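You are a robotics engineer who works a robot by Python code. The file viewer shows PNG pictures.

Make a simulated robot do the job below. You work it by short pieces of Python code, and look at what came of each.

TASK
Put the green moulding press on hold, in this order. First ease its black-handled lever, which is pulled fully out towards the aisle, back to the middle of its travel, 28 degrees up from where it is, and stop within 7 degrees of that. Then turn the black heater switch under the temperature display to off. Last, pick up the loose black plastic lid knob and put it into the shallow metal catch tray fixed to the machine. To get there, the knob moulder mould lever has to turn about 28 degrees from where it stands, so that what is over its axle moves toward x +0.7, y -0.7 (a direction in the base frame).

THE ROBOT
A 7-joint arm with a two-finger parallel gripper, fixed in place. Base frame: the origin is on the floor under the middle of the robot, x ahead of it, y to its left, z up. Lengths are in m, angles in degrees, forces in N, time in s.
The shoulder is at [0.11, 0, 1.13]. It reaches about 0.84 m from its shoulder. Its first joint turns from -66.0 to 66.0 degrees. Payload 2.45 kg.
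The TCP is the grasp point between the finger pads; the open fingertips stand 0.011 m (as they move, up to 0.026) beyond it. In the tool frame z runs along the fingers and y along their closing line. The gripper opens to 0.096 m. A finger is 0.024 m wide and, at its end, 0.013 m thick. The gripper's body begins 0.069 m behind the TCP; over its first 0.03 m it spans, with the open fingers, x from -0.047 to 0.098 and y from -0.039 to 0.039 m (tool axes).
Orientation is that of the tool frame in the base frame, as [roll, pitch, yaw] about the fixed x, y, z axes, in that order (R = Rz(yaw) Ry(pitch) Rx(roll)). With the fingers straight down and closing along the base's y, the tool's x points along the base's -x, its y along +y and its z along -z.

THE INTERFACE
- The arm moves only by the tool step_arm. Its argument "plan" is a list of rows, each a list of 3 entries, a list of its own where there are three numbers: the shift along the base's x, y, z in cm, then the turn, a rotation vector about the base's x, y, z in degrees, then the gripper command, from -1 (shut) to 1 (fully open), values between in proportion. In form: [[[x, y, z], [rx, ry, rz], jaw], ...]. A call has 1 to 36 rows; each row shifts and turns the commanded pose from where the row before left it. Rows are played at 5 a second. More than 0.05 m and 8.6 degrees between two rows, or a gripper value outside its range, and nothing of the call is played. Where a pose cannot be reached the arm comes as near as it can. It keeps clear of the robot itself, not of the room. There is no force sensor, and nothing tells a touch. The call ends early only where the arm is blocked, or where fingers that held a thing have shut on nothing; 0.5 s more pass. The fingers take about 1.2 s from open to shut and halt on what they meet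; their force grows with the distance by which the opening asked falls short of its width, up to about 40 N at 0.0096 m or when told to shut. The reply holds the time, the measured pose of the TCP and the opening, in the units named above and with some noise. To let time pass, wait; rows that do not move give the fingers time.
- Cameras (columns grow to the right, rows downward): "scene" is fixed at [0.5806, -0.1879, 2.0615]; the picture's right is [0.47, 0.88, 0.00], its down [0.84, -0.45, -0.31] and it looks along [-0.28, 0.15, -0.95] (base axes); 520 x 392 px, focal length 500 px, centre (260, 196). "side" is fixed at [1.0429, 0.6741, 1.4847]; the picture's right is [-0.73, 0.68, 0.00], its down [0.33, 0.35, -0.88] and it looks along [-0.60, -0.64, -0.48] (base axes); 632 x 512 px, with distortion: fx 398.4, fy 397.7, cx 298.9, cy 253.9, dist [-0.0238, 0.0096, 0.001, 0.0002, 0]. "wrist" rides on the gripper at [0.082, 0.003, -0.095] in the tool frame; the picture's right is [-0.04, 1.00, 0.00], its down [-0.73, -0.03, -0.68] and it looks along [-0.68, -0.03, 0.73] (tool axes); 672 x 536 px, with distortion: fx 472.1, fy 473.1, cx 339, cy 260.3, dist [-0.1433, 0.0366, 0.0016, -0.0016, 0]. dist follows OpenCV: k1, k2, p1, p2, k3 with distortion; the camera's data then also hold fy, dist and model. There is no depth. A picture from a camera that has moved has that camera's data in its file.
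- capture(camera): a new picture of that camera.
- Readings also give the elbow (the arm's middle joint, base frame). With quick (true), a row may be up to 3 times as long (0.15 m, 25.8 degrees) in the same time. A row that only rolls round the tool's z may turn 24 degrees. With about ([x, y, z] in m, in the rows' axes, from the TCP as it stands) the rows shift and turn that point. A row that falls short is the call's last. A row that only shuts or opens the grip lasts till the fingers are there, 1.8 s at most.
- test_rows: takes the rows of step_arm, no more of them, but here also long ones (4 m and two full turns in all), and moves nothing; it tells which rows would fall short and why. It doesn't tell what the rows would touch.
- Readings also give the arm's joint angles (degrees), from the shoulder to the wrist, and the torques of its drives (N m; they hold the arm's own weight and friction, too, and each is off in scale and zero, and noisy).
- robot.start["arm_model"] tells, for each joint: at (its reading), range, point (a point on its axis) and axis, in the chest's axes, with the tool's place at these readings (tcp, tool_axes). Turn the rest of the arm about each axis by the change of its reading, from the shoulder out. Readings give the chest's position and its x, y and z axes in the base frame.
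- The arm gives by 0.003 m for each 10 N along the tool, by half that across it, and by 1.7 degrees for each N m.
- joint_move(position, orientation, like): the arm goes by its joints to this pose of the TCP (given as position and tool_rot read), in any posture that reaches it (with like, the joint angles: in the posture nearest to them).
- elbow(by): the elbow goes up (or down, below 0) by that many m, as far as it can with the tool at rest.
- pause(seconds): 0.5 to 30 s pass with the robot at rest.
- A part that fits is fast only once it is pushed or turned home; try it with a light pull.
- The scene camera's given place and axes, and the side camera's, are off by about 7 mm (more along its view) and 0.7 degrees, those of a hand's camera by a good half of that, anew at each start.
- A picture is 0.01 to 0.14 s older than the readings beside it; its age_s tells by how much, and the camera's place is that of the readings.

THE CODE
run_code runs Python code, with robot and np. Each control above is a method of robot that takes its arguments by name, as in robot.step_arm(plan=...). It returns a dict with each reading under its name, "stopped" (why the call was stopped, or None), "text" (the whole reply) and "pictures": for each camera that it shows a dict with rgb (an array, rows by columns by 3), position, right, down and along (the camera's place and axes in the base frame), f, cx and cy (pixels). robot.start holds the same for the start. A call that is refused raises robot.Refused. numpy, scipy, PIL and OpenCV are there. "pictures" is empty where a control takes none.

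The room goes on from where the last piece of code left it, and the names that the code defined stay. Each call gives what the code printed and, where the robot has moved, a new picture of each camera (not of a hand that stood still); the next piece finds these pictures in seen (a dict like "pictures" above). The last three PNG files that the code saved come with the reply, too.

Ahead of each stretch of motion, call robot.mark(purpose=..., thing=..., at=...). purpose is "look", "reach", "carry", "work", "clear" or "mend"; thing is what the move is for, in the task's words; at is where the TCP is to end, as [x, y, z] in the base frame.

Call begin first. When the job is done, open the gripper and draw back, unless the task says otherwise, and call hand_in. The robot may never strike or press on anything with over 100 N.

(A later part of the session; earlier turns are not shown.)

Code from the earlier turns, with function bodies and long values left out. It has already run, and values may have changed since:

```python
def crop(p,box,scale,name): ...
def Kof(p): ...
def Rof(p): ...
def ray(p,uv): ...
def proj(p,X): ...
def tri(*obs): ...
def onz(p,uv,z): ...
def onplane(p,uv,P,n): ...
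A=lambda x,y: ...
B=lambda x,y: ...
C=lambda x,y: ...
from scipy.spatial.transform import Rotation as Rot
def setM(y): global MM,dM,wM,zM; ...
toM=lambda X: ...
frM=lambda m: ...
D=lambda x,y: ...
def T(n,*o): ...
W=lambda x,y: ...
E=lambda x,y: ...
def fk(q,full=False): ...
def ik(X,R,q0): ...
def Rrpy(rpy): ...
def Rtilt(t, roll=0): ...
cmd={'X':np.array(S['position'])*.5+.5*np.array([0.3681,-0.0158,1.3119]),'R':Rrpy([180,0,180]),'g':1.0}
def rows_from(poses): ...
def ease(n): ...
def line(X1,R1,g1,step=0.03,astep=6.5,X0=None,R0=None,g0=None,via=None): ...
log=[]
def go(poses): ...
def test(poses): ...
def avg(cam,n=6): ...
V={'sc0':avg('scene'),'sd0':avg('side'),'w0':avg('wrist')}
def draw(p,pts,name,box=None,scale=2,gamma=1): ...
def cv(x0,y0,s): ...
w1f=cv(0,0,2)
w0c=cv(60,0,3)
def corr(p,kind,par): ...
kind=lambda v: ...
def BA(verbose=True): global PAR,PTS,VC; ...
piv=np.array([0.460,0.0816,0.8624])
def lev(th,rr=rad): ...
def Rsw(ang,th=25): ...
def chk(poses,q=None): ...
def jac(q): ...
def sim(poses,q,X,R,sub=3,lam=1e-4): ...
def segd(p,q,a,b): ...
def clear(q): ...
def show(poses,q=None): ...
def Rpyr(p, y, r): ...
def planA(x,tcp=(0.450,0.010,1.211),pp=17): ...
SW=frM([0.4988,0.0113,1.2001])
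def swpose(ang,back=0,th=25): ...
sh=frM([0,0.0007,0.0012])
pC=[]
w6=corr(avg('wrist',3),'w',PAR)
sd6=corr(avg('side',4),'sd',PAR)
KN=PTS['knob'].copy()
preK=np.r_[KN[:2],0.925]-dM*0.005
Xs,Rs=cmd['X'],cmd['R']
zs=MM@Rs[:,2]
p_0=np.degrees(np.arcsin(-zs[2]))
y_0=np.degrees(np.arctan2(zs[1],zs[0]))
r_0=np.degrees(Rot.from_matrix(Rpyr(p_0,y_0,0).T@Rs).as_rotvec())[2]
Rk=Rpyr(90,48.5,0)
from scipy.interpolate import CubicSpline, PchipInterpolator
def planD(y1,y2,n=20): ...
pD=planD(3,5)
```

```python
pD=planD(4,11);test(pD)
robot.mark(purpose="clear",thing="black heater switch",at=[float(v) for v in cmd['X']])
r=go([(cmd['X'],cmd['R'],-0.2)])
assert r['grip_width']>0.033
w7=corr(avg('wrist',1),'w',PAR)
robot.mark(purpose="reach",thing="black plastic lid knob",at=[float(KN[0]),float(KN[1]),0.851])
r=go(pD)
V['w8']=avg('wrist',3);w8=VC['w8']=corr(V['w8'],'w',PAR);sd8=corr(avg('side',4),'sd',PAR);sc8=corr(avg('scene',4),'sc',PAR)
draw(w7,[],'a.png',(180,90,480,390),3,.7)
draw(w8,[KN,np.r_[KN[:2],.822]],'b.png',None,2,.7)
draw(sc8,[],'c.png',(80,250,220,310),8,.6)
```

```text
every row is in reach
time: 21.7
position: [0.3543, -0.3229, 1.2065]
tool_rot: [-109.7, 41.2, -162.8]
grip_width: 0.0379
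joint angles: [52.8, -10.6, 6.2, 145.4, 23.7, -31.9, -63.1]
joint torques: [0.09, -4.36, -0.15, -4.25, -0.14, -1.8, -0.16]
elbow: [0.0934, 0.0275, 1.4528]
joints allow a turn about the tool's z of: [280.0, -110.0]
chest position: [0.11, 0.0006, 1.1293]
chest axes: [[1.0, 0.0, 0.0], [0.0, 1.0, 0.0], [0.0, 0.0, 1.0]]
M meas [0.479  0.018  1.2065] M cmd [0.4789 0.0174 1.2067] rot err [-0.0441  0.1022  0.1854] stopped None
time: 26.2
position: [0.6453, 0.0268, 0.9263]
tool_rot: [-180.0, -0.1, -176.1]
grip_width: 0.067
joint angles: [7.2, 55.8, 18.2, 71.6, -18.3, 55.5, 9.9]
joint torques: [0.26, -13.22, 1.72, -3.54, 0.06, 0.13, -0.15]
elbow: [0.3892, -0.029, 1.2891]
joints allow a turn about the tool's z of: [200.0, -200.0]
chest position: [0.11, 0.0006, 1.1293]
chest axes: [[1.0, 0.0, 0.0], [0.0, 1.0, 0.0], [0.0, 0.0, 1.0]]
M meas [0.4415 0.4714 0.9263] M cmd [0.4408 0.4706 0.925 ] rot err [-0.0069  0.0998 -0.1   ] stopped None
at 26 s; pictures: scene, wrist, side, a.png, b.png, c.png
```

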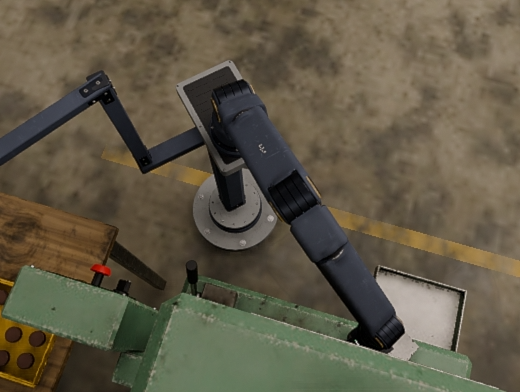

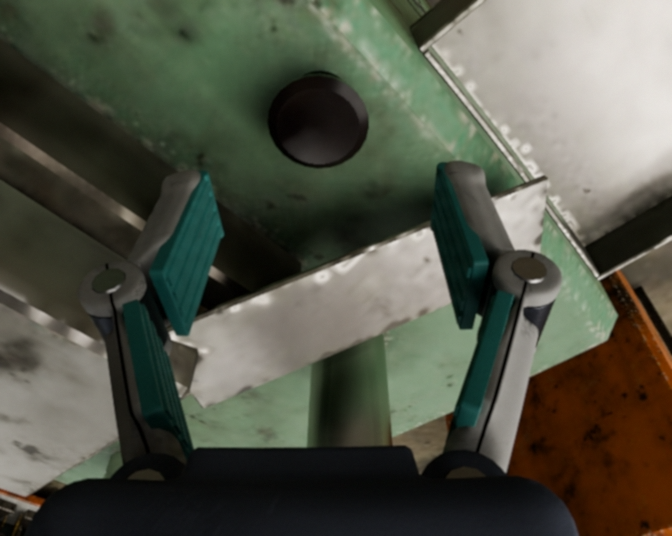

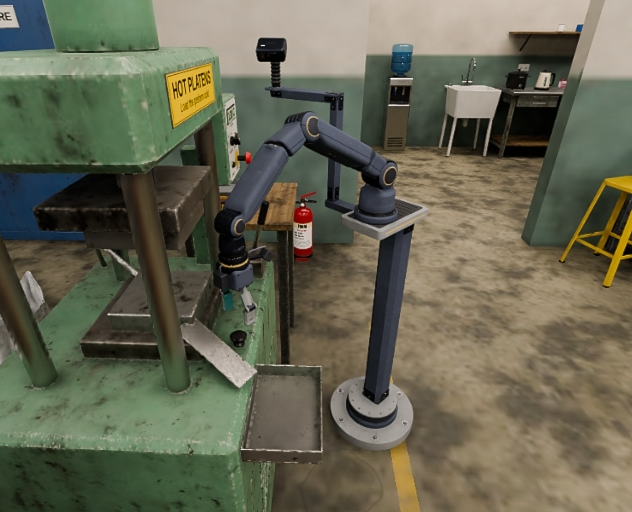

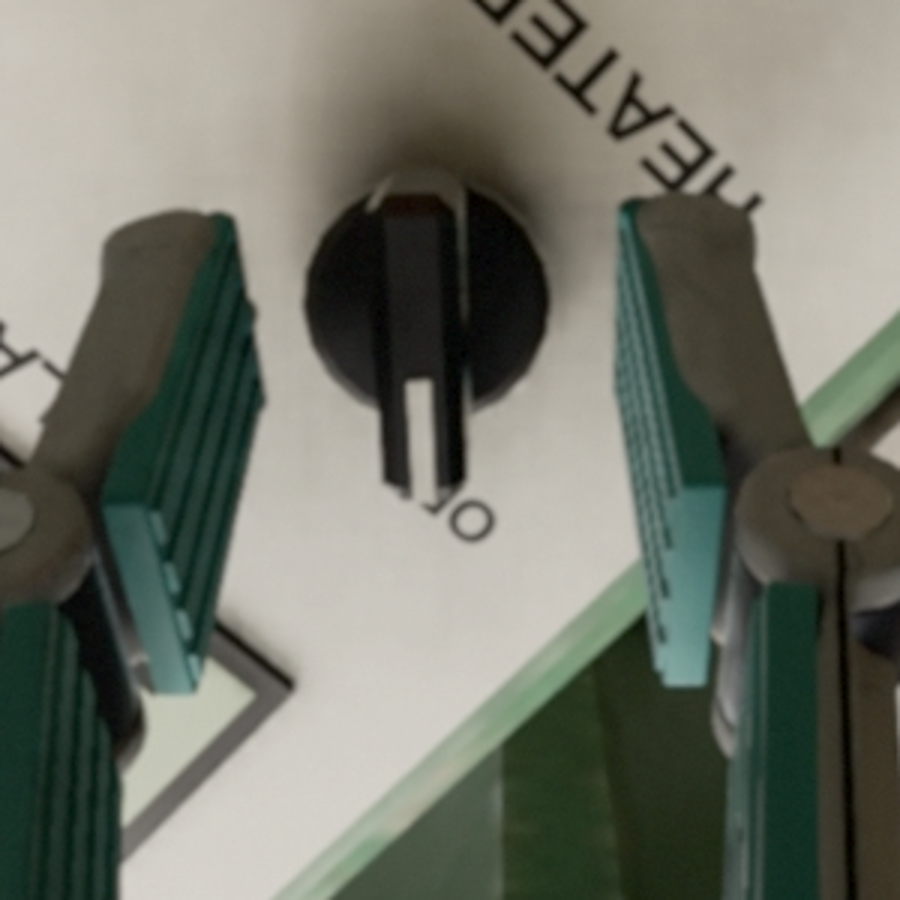

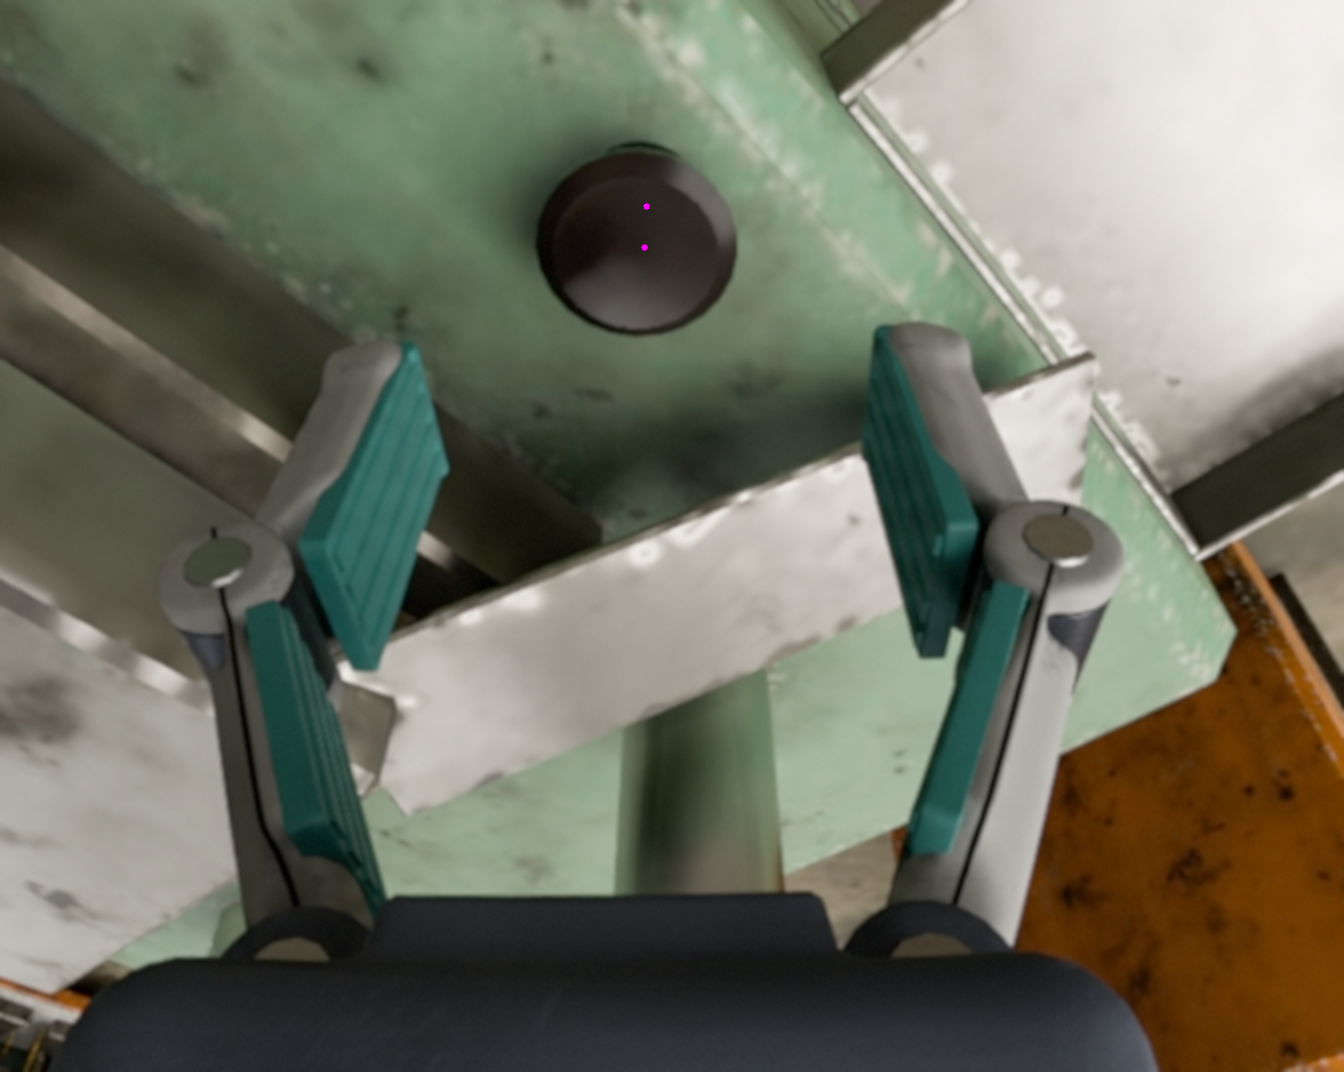

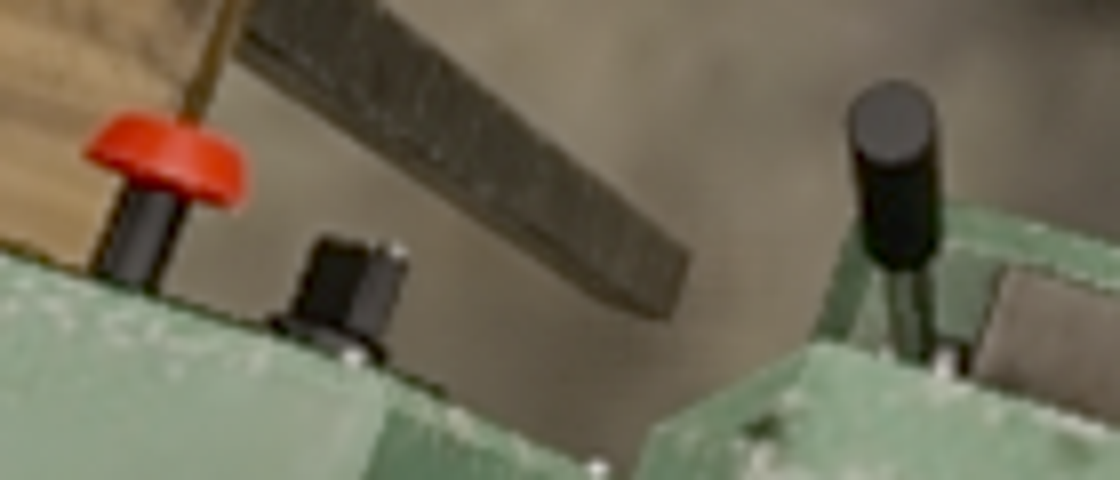

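```python
K2=T('knob',(w8,w1f(637,243)),(VC['sd0'],C(392,234)),(VC['sc0'],E(214,591)),(VC['w0'],W(252,485)))
print(np.linalg.norm(onz(w8,w1f(537,243),K2[2])-onz(w8,w1f(737,243),K2[2])))
T('tray3',(w8,w1f(843,100)),(VC['sd0'],C(483,374)));T('tray3b',(w8,w1f(822,55)),(VC['w0'],W(352,340)));T('tray4',(w8,w1f(1199,558)),(VC['sd0'],C(406,797)))
GK=np.r_[K2[:2]-[0.0007,0],0.8515]
pE=line(GK,Rk,0.4,step=0.022)
test(pE)
r=go(pE+[(GK,Rk,-0.4)])
w9=corr(avg('wrist',2),'w',PAR);sd9=corr(avg('side',3),'sd',PAR)
draw(sd9,[],'a.png',(180,270,300,390),8,.7)
```

```text
knob [0.6477 0.0229 0.8421] M [0.4459 0.4703 0.8421] [array([2.8, 1.2]), array([ 0.2, -0.2]), array([-0.3,  0.5]), array([-0. , -0.4])]
0.04171736600228456
tray3 [0.6359 0.0725 0.7776] M [0.4027 0.4974 0.7776] [array([ 0.2, -0.2]), array([-0.1, -0. ])]
tray3b [0.6322 0.0708 0.751 ] M [0.4013 0.4936 0.751 ] [array([1.8, 0.4]), array([-0.7, -0.1])]
tray4 [0.796  0.2341 0.779 ] M [0.4037 0.7249 0.779 ] [array([-0.3,  0.2]), array([0.1, 0. ])]
every row is in reach
time: 28.8
position: [0.6475, 0.0224, 0.8532]
tool_rot: [180.0, 0.0, -176.1]
grip_width: 0.04
joint angles: [6.5, 64.2, 16.1, 69.7, -19.4, 48.7, 9.8]
joint torques: [0.27, -13.29, 1.28, -3.11, 0.03, 0.01, -0.1]
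elbow: [0.4098, -0.0252, 1.2464]
joints allow a turn about the tool's z of: [200.0, -200.0]
chest position: [0.11, 0.0006, 1.1293]
chest axes: [[1.0, 0.0, 0.0], [0.0, 1.0, 0.0], [0.0, 0.0, 1.0]]
M meas [0.4461 0.4698 0.8532] M cmd [0.4454 0.4698 0.8515] rot err [ 0.   0.  -0.1] stopped None
at 29 s; pictures: scene, wrist, side, a.png
```

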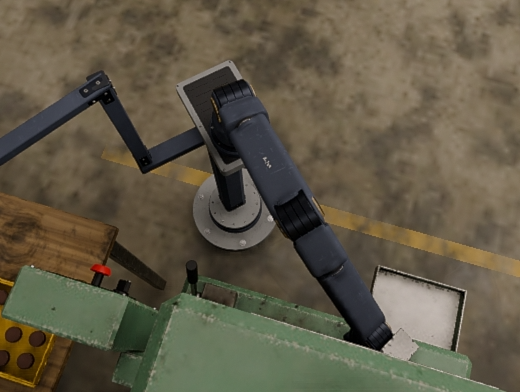

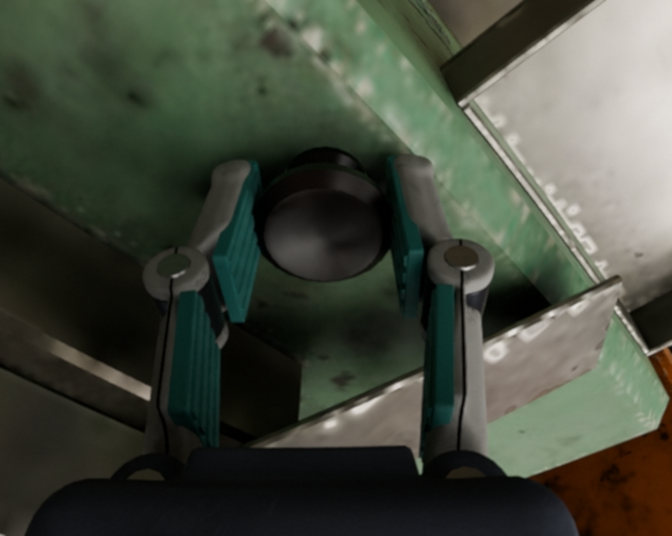

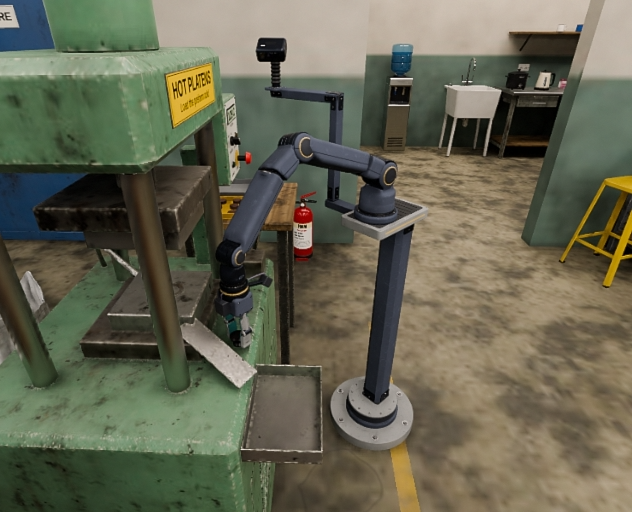

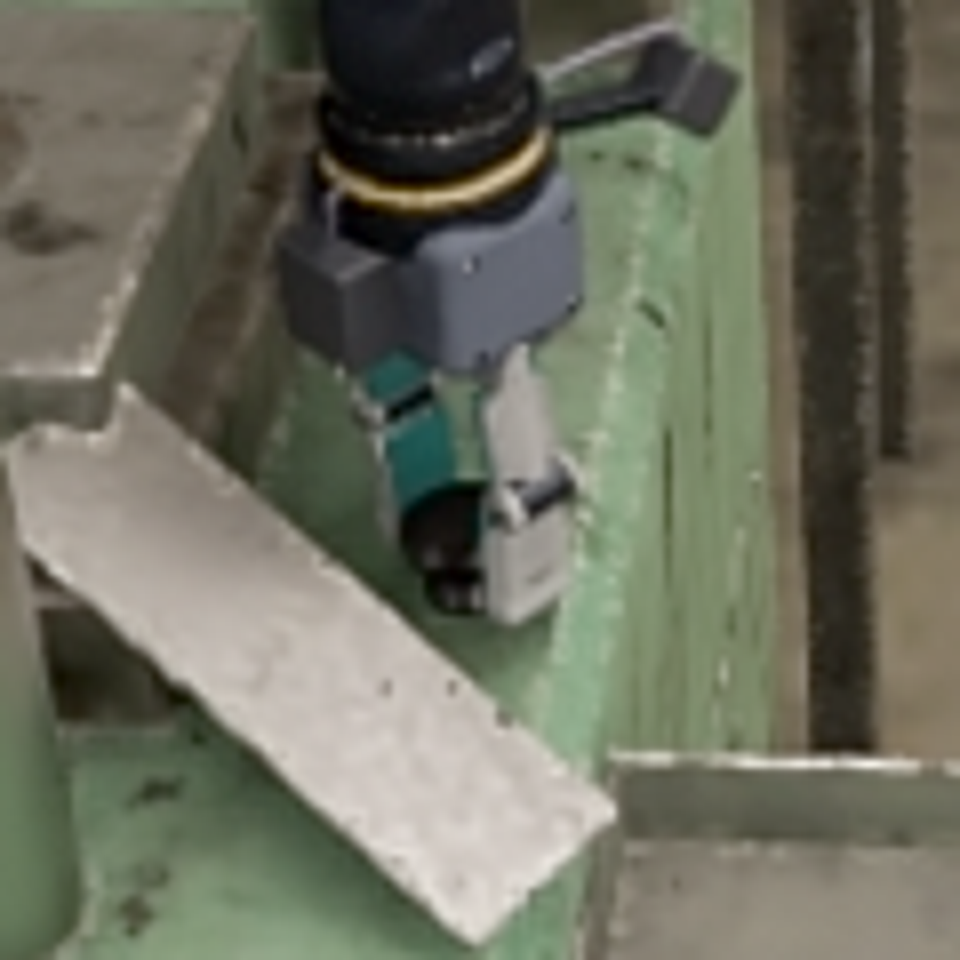

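```python
PL=frM([0.313,0.585,0.778])
pF=line(PL,Rk,-0.4,step=0.026,via=[frM([0.442,0.468,0.925]),frM([0.308,0.58,0.93])])
show(pF);test(pF)
robot.mark(purpose="carry",thing="black plastic lid knob",at=[float(v) for v in PL])
r=go(pF)
w10=corr(avg('wrist',2),'w',PAR);sd10=corr(avg('side',3),'sd',PAR)
draw(sd10,[],'a.png',(220,330,350,470),7,.7)
```

```text
[0.444 0.47  0.86 ] w [0.444 0.47  1.076] e [0.31 0.27 1.25] [  6.  63.  16.  70. -19.  49.  10.] err 0.0000 clr 0.226
[0.439 0.474 0.875] w [0.439 0.474 1.092] e [0.3  0.27 1.26] [  6.  61.  17.  71. -19.  50.  10.] err 0.0000 clr 0.226
[0.424 0.485 0.892] w [0.424 0.485 1.108] e [0.29 0.27 1.27] [  4.  59.  17.  72. -19.  52.  12.] err 0.0000 clr 0.226
[0.405 0.5   0.9  ] w [0.405 0.5   1.116] e [0.28 0.28 1.28] [  2.  58.  17.  72. -18.  53.  15.] err 0.0000 clr 0.226
[0.386 0.516 0.901] w [0.386 0.516 1.118] e [0.27 0.29 1.28] [ -1.  58.  17.  71. -18.  53.  17.] err 0.0000 clr 0.226
[0.367 0.532 0.896] w [0.367 0.532 1.113] e [0.27 0.3  1.27] [ -4.  59.  17.  70. -18.  53.  20.] err 0.0000 clr 0.226
[0.35  0.547 0.886] w [0.35  0.547 1.103] e [0.26 0.31 1.26] [ -7.  61.  17.  69. -18.  53.  22.] err 0.0000 clr 0.226
[0.335 0.561 0.87 ] w [0.335 0.561 1.087] e [0.25 0.32 1.25] [ -9.  64.  16.  67. -18.  52.  24.] err 0.0000 clr 0.226
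[0.324 0.571 0.851] w [0.324 0.571 1.067] e [0.25 0.33 1.23] [-11.  67.  16.  64. -19.  51.  25.] err 0.0000 clr 0.226
[0.317 0.579 0.828] w [0.317 0.579 1.044] e [0.24 0.34 1.21] [-12.  70.  15.  61. -19.  51.  26.] err 0.0000 clr 0.226
[0.313 0.583 0.803] w [0.314 0.583 1.02 ] e [0.24 0.35 1.19] [-13.  74.  15.  58. -19.  50.  26.] err 0.0000 clr 0.226
[0.313 0.585 0.786] w [0.313 0.585 1.003] e [0.24 0.35 1.18] [-14.  77.  15.  56. -19.  49.  26.] err 0.0000 clr 0.226
[0.313 0.585 0.778] w [0.313 0.585 0.995] e [0.24 0.35 1.17] [-14.  78.  15.  55. -19.  49.  26.] err 0.0000 clr 0.226
every row is in reach
time: 31.8
position: [0.6338, 0.197, 0.7779]
tool_rot: [180.0, 0.0, -176.1]
grip_width: 0.04
joint angles: [-13.8, 78.1, 15.0, 55.1, -19.7, 49.0, 26.2]
joint torques: [-0.1, -14.44, 1.04, -3.24, 0.05, -0.08, -0.09]
elbow: [0.419, 0.0835, 1.1692]
joints allow a turn about the tool's z of: [170.0, -210.0]
chest position: [0.11, 0.0006, 1.1293]
chest axes: [[1.0, 0.0, 0.0], [0.0, 1.0, 0.0], [0.0, 0.0, 1.0]]
M meas [0.314  0.5847 0.7779] M cmd [0.313 0.585 0.778] rot err [ 0.   0.  -0.1] stopped None
at 32 s; pictures: scene, wrist, side, a.png
```

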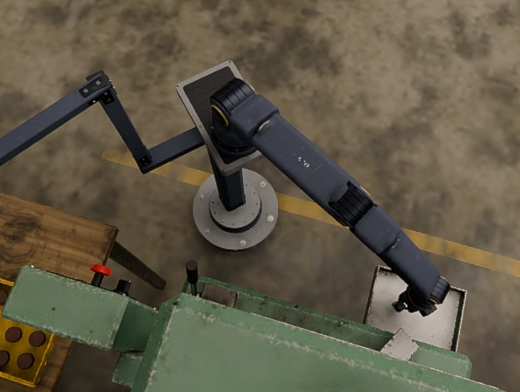

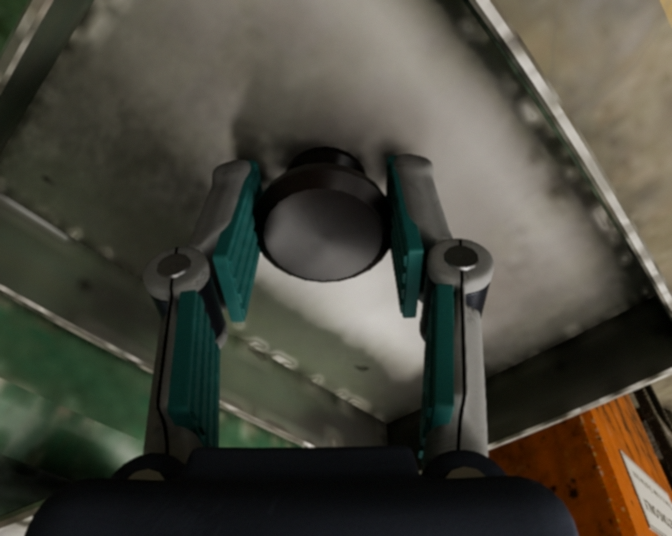

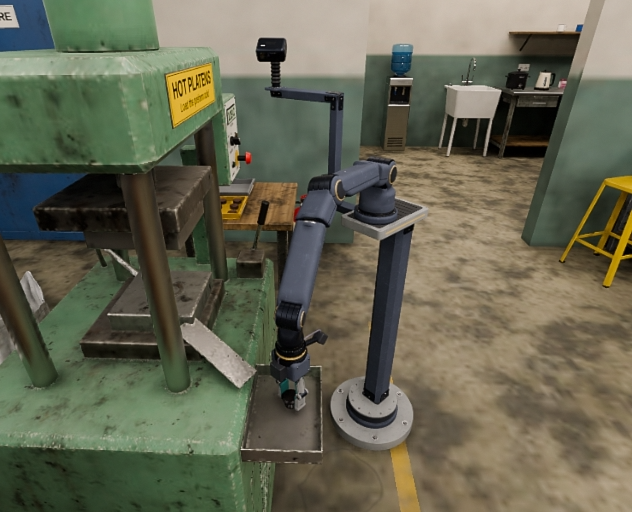

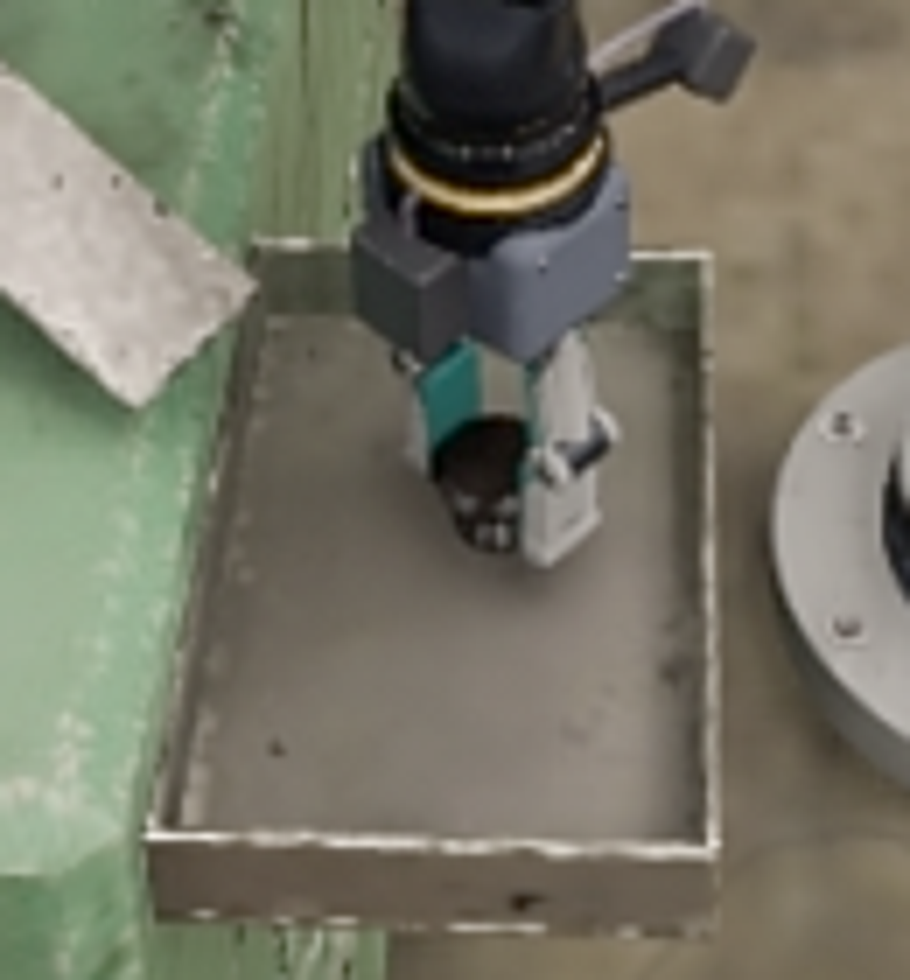

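```python
T('floor spot',(w10,(362,367)),(VC['sd0'],C(498,735)),(VC['w0'],W(633,527)),(w8,w1f(1174,381)),(VC['sc0'],E(675,578)))
T('floor spot2',(w10,(47,179)),(w8,w1f(919,63)),(w9,(531,114)))
T('table spot',(w9,(135,97)),(w8,w1f(368,69)),(VC['w0'],w0c(809,459)))
T('table spot2',(w9,(341,379)),(w8,w1f(637,514)))
print(log[-2]['position'][2]-log[-1]['position'][2])
```

```text
floor spot [0.7396 0.2158 0.744 ] M [0.3762 0.6723 0.744 ] [array([-2.8,  2. ]), array([0. , 0.5]), array([ 0.1, -0.3]), array([-0.1,  0.2]), array([ 0. , -0.4])]
floor spot2 [0.6362 0.1046 0.7534] M [0.3804 0.5205 0.7534] [array([-1.5, 22.2]), array([12.3,  8.5]), array([-13.3, -27.6])]
table spot [ 0.6188 -0.0362  0.818 ] M [0.4667 0.4078 0.818 ] [array([-0.9,  0.5]), array([ 0.9, -0.1]), array([-0.1, -0. ])]
table spot2 [0.7123 0.0258 0.8529] M [0.49   0.5176 0.8529] [array([-9.7,  2. ]), array([ 7.4, -1.5])]
0.07529999999999992
at 32 s; pictures: none, as the robot has not moved
```

```python
END=frM([0.28,0.52,0.96])
robot.mark(purpose="clear",thing="black plastic lid knob",at=[float(v) for v in END])
pG=line(END,Rk,0.3,step=0.035,g0=0.3,via=[frM([0.313,0.585,0.90])])
pG=[(X,R,0.3 if X[2]<0.85 else 1.0) for X,R,g in pG]
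r=go([(PL,Rk,0.3)]+pG)
w11=corr(avg('wrist',2),'w',PAR);sd11=corr(avg('side',4),'sd',PAR);sc11=corr(avg('scene',4),'sc',PAR)
draw(sd11,[],'a.png',(220,330,350,470),7,.7)
draw(sd11,[lev(t,.178) for t in (11.1,18.1,25.1)],'b.png',(200,80,320,290),5,.8)
draw(sc11,[],'c.png',(80,250,220,310),8,.6)
t=toM(T('lever tip',(sc11,cv(80,250,8)(892,122)),(sd11,cv(200,80,5)(329,612))))
print('turned',46.1-np.degrees(np.arctan2(piv[0]-t[0],t[2]-piv[2])))
```

```text
time: 34.6
position: [0.5643, 0.1739, 0.9596]
tool_rot: [179.8, 0.2, -176.1]
grip_width: 0.096
joint angles: [-8.0, 44.4, 19.6, 87.2, -17.6, 51.2, 29.4]
joint torques: [0.36, -11.92, 1.32, -3.08, 0.12, 0.19, -0.16]
elbow: [0.348, 0.0413, 1.3408]
joints allow a turn about the tool's z of: [190.0, -230.0]
chest position: [0.11, 0.0006, 1.1293]
chest axes: [[1.0, 0.0, 0.0], [0.0, 1.0, 0.0], [0.0, 0.0, 1.0]]
M meas [0.2806 0.5196 0.9596] M cmd [0.28 0.52 0.96] rot err [ 0.2133 -0.1857 -0.0997] stopped None
lever tip [ 0.3515 -0.2309  1.0346] M [0.4125 0.0817 1.0346] [array([-0.,  0.]), array([ 0., -0.])]
turned 30.688071306575235
at 35 s; pictures: scene, wrist, side, a.png, b.png, c.png
```

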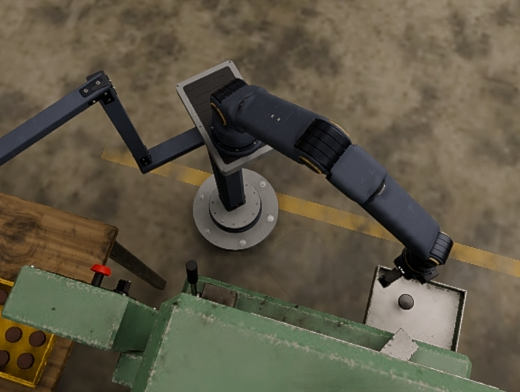

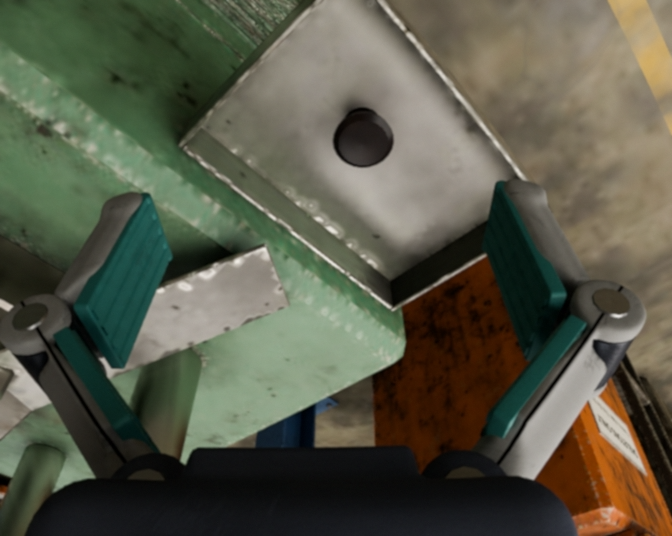

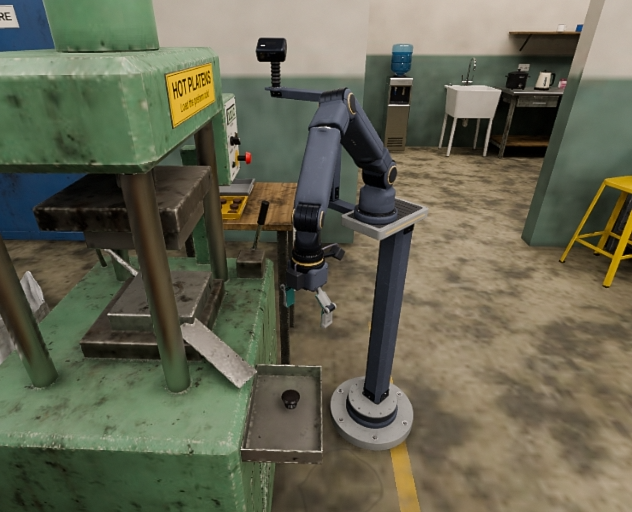

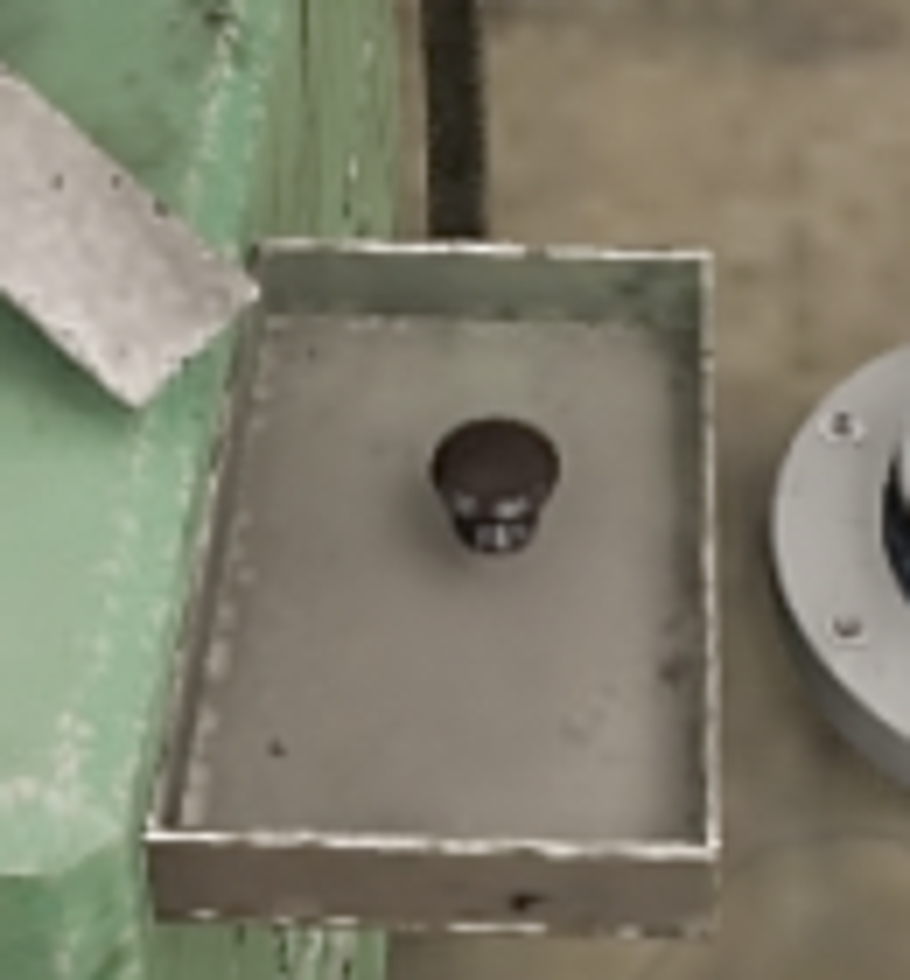

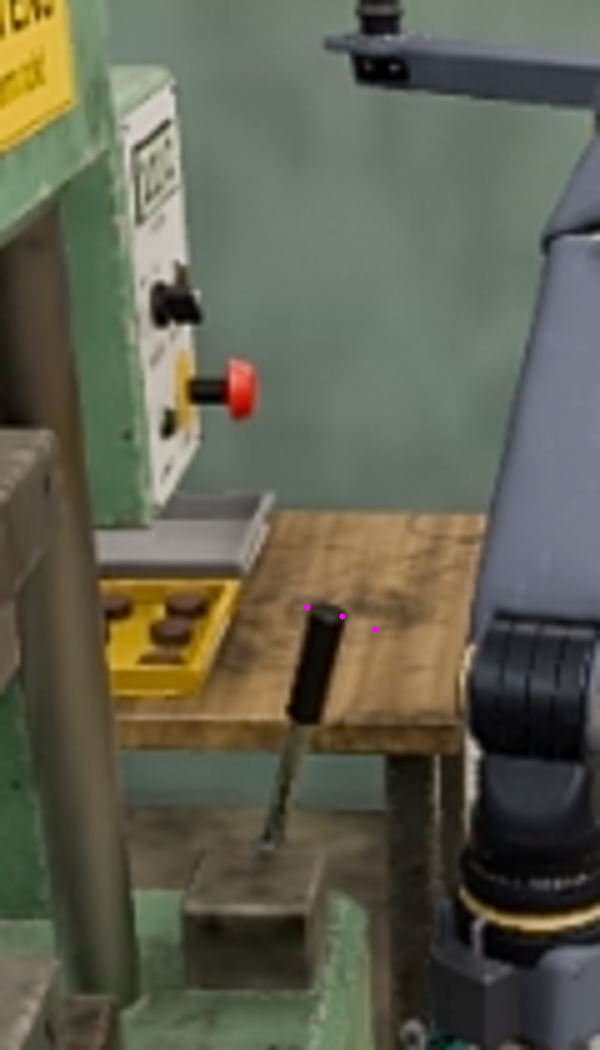

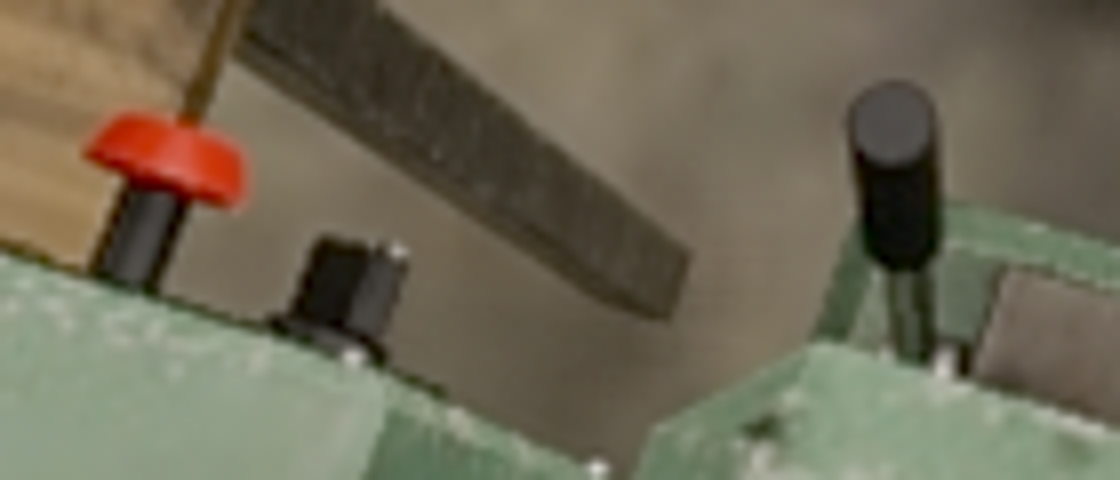

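Request:
hand_in()

```text
Handed in.
```

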